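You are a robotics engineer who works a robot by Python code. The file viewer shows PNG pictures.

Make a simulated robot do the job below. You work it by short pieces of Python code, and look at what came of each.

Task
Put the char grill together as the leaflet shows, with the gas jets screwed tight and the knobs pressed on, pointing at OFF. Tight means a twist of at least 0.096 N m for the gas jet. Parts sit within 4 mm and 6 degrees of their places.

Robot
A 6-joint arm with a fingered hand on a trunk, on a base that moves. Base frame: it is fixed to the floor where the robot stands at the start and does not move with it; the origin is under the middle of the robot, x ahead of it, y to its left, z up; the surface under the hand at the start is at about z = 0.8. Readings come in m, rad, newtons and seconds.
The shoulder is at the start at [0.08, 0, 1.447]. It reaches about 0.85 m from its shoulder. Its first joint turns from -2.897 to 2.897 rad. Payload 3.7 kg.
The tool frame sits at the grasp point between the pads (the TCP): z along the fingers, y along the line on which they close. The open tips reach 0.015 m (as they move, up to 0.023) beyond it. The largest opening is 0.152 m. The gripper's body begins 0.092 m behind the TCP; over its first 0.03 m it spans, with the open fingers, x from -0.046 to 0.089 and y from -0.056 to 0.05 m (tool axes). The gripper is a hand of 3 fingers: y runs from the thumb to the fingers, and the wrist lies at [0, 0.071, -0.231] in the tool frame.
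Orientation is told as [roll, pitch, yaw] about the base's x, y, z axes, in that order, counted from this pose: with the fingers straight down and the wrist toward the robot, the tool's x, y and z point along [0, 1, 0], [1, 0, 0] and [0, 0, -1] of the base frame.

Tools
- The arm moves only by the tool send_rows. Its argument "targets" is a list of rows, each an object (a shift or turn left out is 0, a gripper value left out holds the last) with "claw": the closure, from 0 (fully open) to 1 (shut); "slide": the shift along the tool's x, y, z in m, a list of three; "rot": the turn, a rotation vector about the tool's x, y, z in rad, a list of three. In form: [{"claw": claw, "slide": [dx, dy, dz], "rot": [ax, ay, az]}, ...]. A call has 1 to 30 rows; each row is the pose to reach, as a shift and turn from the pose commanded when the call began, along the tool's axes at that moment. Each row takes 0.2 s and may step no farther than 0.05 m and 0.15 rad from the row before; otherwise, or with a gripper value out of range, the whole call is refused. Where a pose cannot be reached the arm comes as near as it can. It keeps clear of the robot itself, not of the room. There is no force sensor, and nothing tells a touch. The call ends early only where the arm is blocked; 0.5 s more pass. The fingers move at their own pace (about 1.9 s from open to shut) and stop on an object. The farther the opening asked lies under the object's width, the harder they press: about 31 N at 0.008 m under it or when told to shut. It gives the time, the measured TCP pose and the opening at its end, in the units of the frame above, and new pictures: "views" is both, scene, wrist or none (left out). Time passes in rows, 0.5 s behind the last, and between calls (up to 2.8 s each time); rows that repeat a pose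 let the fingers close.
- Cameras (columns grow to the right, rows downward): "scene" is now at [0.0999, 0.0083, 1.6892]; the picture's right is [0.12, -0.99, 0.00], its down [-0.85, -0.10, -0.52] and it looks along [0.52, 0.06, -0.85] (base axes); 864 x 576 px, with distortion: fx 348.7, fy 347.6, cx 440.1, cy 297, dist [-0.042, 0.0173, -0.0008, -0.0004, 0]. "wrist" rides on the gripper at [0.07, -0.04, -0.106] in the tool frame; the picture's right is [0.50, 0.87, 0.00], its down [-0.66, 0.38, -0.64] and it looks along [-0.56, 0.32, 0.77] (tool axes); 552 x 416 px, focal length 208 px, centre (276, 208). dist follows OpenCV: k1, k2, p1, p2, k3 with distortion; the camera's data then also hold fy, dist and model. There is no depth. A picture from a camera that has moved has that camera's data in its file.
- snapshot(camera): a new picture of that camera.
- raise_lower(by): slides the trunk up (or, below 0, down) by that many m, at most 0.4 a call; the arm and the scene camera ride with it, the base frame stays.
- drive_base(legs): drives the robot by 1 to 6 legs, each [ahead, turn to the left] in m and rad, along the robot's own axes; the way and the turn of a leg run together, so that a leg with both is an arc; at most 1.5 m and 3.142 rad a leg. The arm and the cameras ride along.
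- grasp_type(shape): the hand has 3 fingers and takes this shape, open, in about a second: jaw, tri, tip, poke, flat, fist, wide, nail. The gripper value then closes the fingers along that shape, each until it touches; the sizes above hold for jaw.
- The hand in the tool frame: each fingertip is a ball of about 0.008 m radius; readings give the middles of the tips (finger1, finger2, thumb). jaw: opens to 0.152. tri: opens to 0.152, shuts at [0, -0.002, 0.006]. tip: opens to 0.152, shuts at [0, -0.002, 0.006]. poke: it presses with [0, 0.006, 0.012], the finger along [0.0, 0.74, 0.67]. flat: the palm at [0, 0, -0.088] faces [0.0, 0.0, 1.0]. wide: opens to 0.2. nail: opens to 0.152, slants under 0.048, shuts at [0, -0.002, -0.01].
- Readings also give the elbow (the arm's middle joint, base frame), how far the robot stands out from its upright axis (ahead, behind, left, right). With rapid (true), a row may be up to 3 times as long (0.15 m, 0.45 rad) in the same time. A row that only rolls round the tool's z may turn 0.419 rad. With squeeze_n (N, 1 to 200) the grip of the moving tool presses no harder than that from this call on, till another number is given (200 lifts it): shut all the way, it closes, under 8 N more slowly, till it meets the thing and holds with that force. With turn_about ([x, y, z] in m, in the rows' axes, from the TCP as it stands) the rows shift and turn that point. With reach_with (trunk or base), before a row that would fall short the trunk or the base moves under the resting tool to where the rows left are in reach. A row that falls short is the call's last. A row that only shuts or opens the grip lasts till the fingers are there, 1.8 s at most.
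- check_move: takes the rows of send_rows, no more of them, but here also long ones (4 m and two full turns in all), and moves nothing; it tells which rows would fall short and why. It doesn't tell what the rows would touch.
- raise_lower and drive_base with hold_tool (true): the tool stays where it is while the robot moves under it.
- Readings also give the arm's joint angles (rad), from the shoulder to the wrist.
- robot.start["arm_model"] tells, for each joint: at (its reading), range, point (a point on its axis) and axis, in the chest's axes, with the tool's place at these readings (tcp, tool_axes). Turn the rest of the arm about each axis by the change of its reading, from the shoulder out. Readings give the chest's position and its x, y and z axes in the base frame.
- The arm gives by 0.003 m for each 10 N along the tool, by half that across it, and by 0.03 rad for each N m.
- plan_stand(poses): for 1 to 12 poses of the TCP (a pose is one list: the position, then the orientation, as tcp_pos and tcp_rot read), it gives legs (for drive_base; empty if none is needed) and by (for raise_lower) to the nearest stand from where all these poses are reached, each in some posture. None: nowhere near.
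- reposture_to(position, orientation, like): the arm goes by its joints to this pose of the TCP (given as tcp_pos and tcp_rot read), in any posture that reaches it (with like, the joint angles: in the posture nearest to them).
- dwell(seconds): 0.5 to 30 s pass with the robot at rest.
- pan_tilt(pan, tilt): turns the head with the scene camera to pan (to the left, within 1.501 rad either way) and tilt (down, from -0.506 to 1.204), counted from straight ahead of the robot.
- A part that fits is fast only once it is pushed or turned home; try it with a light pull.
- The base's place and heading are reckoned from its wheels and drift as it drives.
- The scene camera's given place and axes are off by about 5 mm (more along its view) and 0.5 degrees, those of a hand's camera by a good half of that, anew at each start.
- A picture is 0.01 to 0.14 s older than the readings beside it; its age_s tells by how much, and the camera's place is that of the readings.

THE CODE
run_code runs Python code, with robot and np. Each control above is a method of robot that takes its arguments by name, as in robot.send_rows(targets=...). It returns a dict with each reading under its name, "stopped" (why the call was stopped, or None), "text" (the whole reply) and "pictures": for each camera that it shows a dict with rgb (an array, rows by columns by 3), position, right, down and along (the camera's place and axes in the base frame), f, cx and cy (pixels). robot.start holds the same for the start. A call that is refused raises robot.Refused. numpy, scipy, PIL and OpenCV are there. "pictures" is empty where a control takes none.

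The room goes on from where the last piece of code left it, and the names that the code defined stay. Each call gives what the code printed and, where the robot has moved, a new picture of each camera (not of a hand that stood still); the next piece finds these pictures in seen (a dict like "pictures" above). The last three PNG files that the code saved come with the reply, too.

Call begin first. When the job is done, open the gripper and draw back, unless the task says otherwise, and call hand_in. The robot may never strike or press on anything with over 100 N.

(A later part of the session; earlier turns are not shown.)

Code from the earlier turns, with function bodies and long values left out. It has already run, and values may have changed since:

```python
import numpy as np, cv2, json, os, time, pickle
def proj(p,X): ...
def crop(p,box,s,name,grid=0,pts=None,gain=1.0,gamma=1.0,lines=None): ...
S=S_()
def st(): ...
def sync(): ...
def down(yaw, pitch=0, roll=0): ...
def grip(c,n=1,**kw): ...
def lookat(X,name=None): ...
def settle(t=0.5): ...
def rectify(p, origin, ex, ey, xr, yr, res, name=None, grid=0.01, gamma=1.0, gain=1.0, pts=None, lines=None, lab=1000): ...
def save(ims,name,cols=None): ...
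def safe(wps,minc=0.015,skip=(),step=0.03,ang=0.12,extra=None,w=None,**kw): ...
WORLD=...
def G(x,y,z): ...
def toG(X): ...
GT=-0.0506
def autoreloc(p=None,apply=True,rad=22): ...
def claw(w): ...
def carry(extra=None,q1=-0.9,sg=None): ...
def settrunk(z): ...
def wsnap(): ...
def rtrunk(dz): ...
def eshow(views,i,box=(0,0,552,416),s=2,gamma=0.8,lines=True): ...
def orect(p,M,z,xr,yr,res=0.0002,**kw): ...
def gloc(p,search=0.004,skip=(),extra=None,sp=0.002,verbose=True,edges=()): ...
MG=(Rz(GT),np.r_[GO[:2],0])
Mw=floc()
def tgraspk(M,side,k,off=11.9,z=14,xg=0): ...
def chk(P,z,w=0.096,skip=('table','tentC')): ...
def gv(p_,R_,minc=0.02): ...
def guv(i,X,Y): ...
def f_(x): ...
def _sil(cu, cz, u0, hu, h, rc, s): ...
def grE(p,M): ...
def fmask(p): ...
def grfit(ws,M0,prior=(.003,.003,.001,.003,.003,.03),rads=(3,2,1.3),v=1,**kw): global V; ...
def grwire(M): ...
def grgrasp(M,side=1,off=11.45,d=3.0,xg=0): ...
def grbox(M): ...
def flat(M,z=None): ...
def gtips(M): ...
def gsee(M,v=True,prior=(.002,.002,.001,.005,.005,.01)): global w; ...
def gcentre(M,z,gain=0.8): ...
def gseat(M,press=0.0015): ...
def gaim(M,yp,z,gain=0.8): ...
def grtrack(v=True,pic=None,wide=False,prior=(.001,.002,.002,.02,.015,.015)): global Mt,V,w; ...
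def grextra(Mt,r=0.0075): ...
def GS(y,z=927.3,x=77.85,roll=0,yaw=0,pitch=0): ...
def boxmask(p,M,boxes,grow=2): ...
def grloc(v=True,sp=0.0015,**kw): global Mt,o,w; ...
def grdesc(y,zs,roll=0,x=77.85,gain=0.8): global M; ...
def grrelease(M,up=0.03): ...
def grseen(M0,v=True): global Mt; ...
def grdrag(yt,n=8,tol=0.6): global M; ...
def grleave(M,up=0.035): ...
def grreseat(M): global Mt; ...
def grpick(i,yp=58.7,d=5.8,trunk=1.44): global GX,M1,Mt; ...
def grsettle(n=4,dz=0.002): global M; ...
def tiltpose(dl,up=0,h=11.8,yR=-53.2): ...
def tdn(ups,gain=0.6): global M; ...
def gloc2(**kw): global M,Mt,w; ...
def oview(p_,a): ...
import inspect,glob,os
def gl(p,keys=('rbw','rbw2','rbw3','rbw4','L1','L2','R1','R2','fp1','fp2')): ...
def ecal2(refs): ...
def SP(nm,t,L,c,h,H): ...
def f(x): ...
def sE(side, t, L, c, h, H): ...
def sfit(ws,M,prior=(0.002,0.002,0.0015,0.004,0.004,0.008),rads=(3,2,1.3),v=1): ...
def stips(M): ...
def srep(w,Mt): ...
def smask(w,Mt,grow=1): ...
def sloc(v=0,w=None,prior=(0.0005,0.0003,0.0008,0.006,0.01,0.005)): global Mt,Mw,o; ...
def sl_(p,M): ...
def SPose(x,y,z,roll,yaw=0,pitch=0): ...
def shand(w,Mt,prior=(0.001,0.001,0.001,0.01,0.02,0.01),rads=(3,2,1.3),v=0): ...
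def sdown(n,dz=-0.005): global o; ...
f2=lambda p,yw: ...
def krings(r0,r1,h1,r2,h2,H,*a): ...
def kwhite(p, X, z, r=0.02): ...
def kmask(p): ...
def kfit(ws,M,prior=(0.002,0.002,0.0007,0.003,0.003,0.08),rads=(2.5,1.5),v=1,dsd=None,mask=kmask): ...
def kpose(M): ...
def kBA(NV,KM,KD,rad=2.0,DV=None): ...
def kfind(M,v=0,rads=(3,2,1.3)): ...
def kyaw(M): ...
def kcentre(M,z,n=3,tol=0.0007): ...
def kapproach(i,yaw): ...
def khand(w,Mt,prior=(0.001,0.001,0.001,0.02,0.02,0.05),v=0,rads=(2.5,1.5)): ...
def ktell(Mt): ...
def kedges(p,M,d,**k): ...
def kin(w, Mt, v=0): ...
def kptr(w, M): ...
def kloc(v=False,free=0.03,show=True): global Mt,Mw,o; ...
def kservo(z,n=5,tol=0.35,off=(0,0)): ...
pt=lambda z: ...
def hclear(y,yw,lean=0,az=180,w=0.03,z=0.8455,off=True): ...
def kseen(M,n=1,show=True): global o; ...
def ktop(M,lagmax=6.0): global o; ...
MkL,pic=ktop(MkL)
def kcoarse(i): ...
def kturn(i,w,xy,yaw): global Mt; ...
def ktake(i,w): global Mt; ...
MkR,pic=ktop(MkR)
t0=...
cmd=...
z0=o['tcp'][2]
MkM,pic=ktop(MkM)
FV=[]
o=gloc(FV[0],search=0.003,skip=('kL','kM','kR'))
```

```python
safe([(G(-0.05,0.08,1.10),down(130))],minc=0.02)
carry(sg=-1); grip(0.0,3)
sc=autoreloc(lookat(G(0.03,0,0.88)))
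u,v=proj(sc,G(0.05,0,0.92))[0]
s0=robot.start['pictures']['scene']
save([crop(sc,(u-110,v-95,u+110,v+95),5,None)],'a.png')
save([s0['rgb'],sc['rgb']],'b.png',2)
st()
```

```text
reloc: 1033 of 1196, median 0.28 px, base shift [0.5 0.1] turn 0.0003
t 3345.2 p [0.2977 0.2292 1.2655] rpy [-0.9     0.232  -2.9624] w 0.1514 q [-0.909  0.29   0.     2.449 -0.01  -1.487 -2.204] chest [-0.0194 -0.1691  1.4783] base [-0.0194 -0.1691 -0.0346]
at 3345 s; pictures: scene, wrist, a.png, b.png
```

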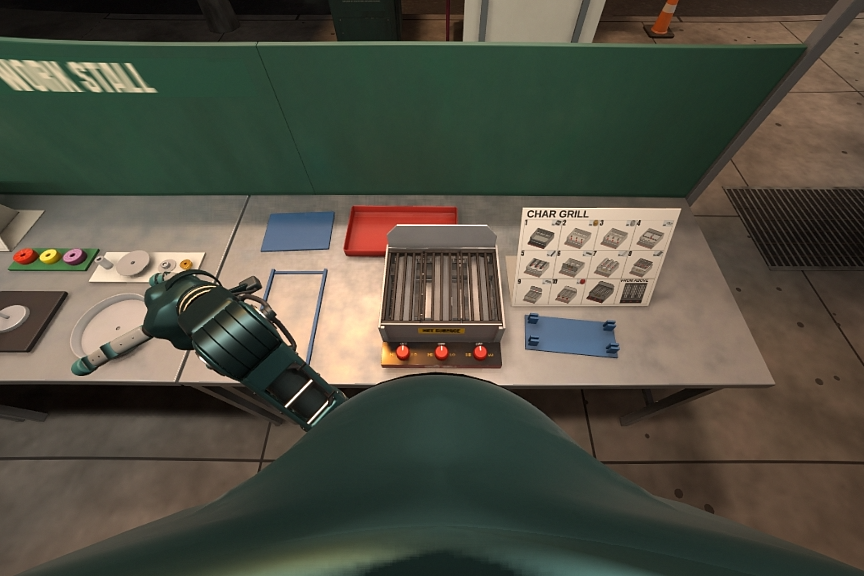

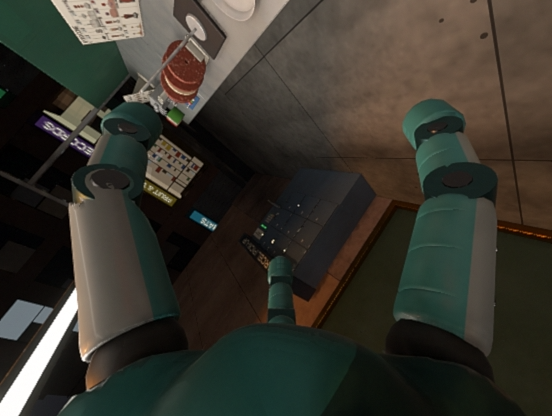

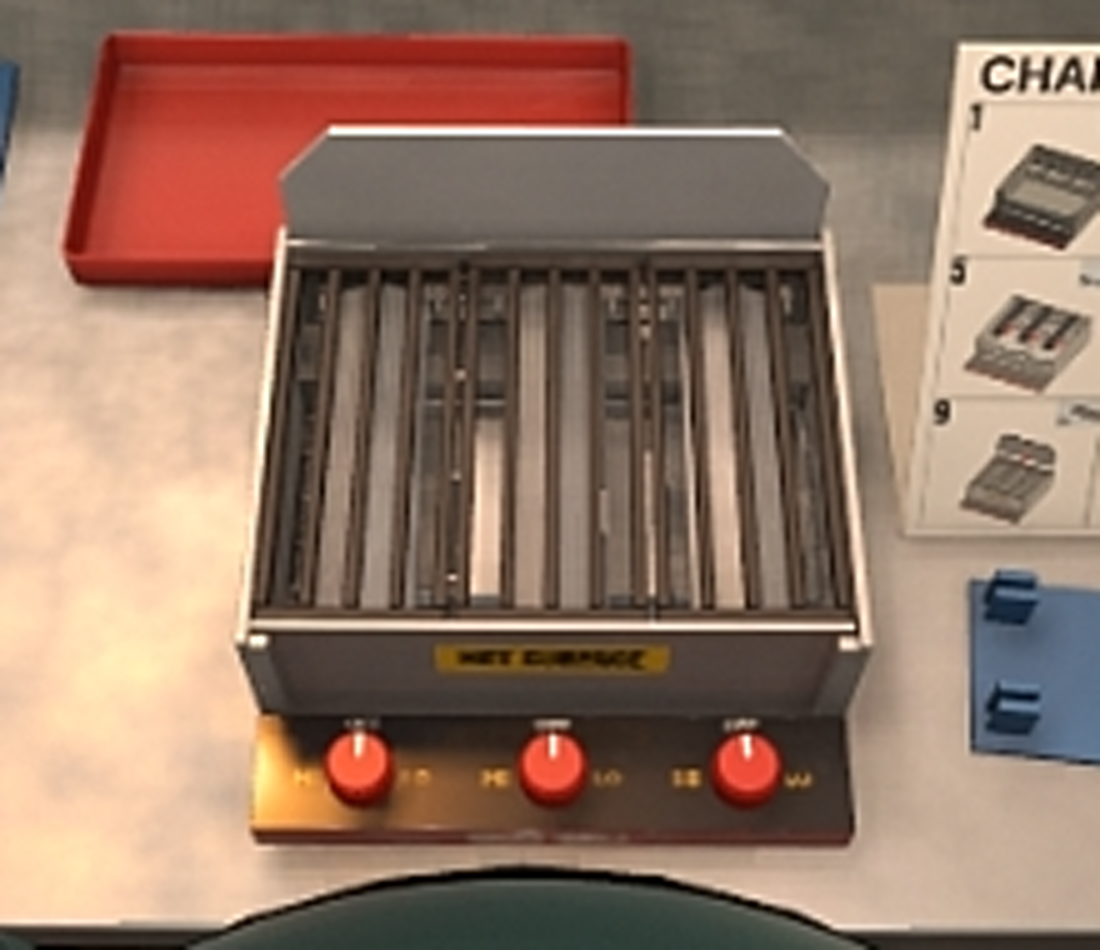

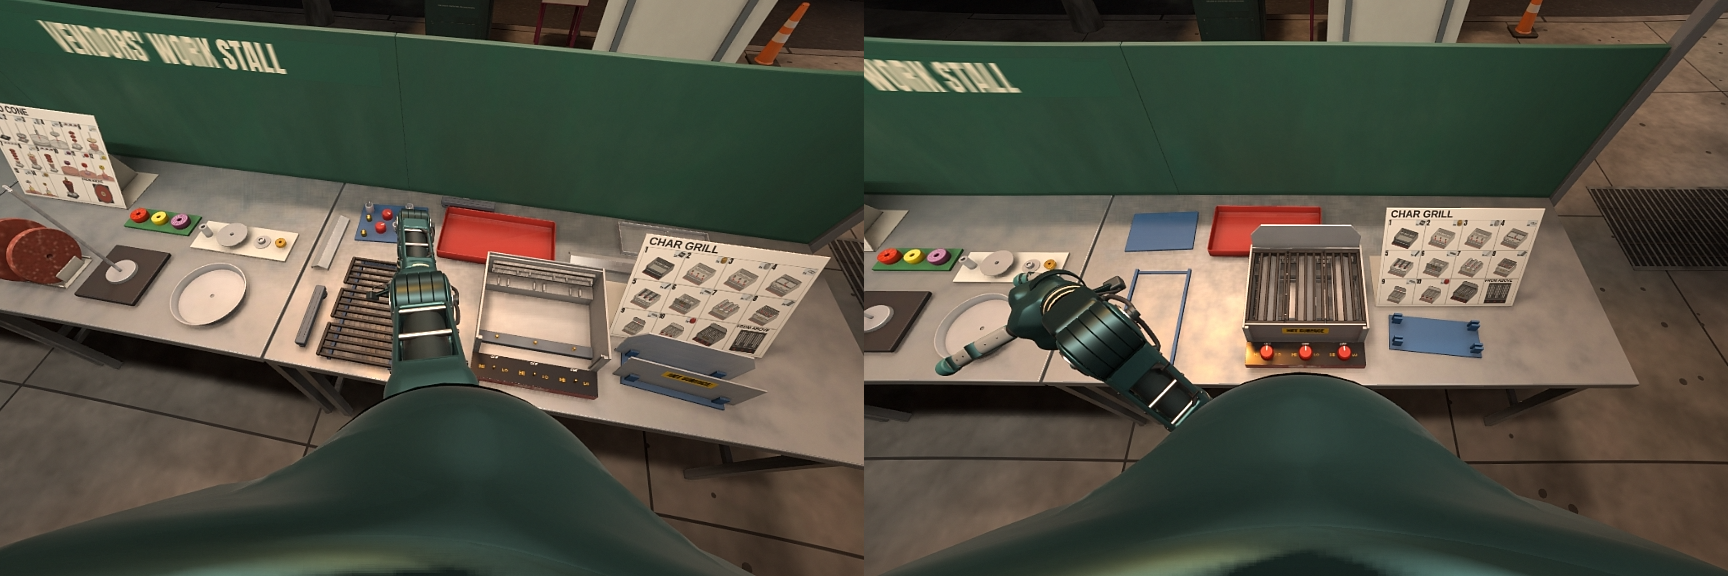

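Request:
hand_in()

```text
Handed in.
```

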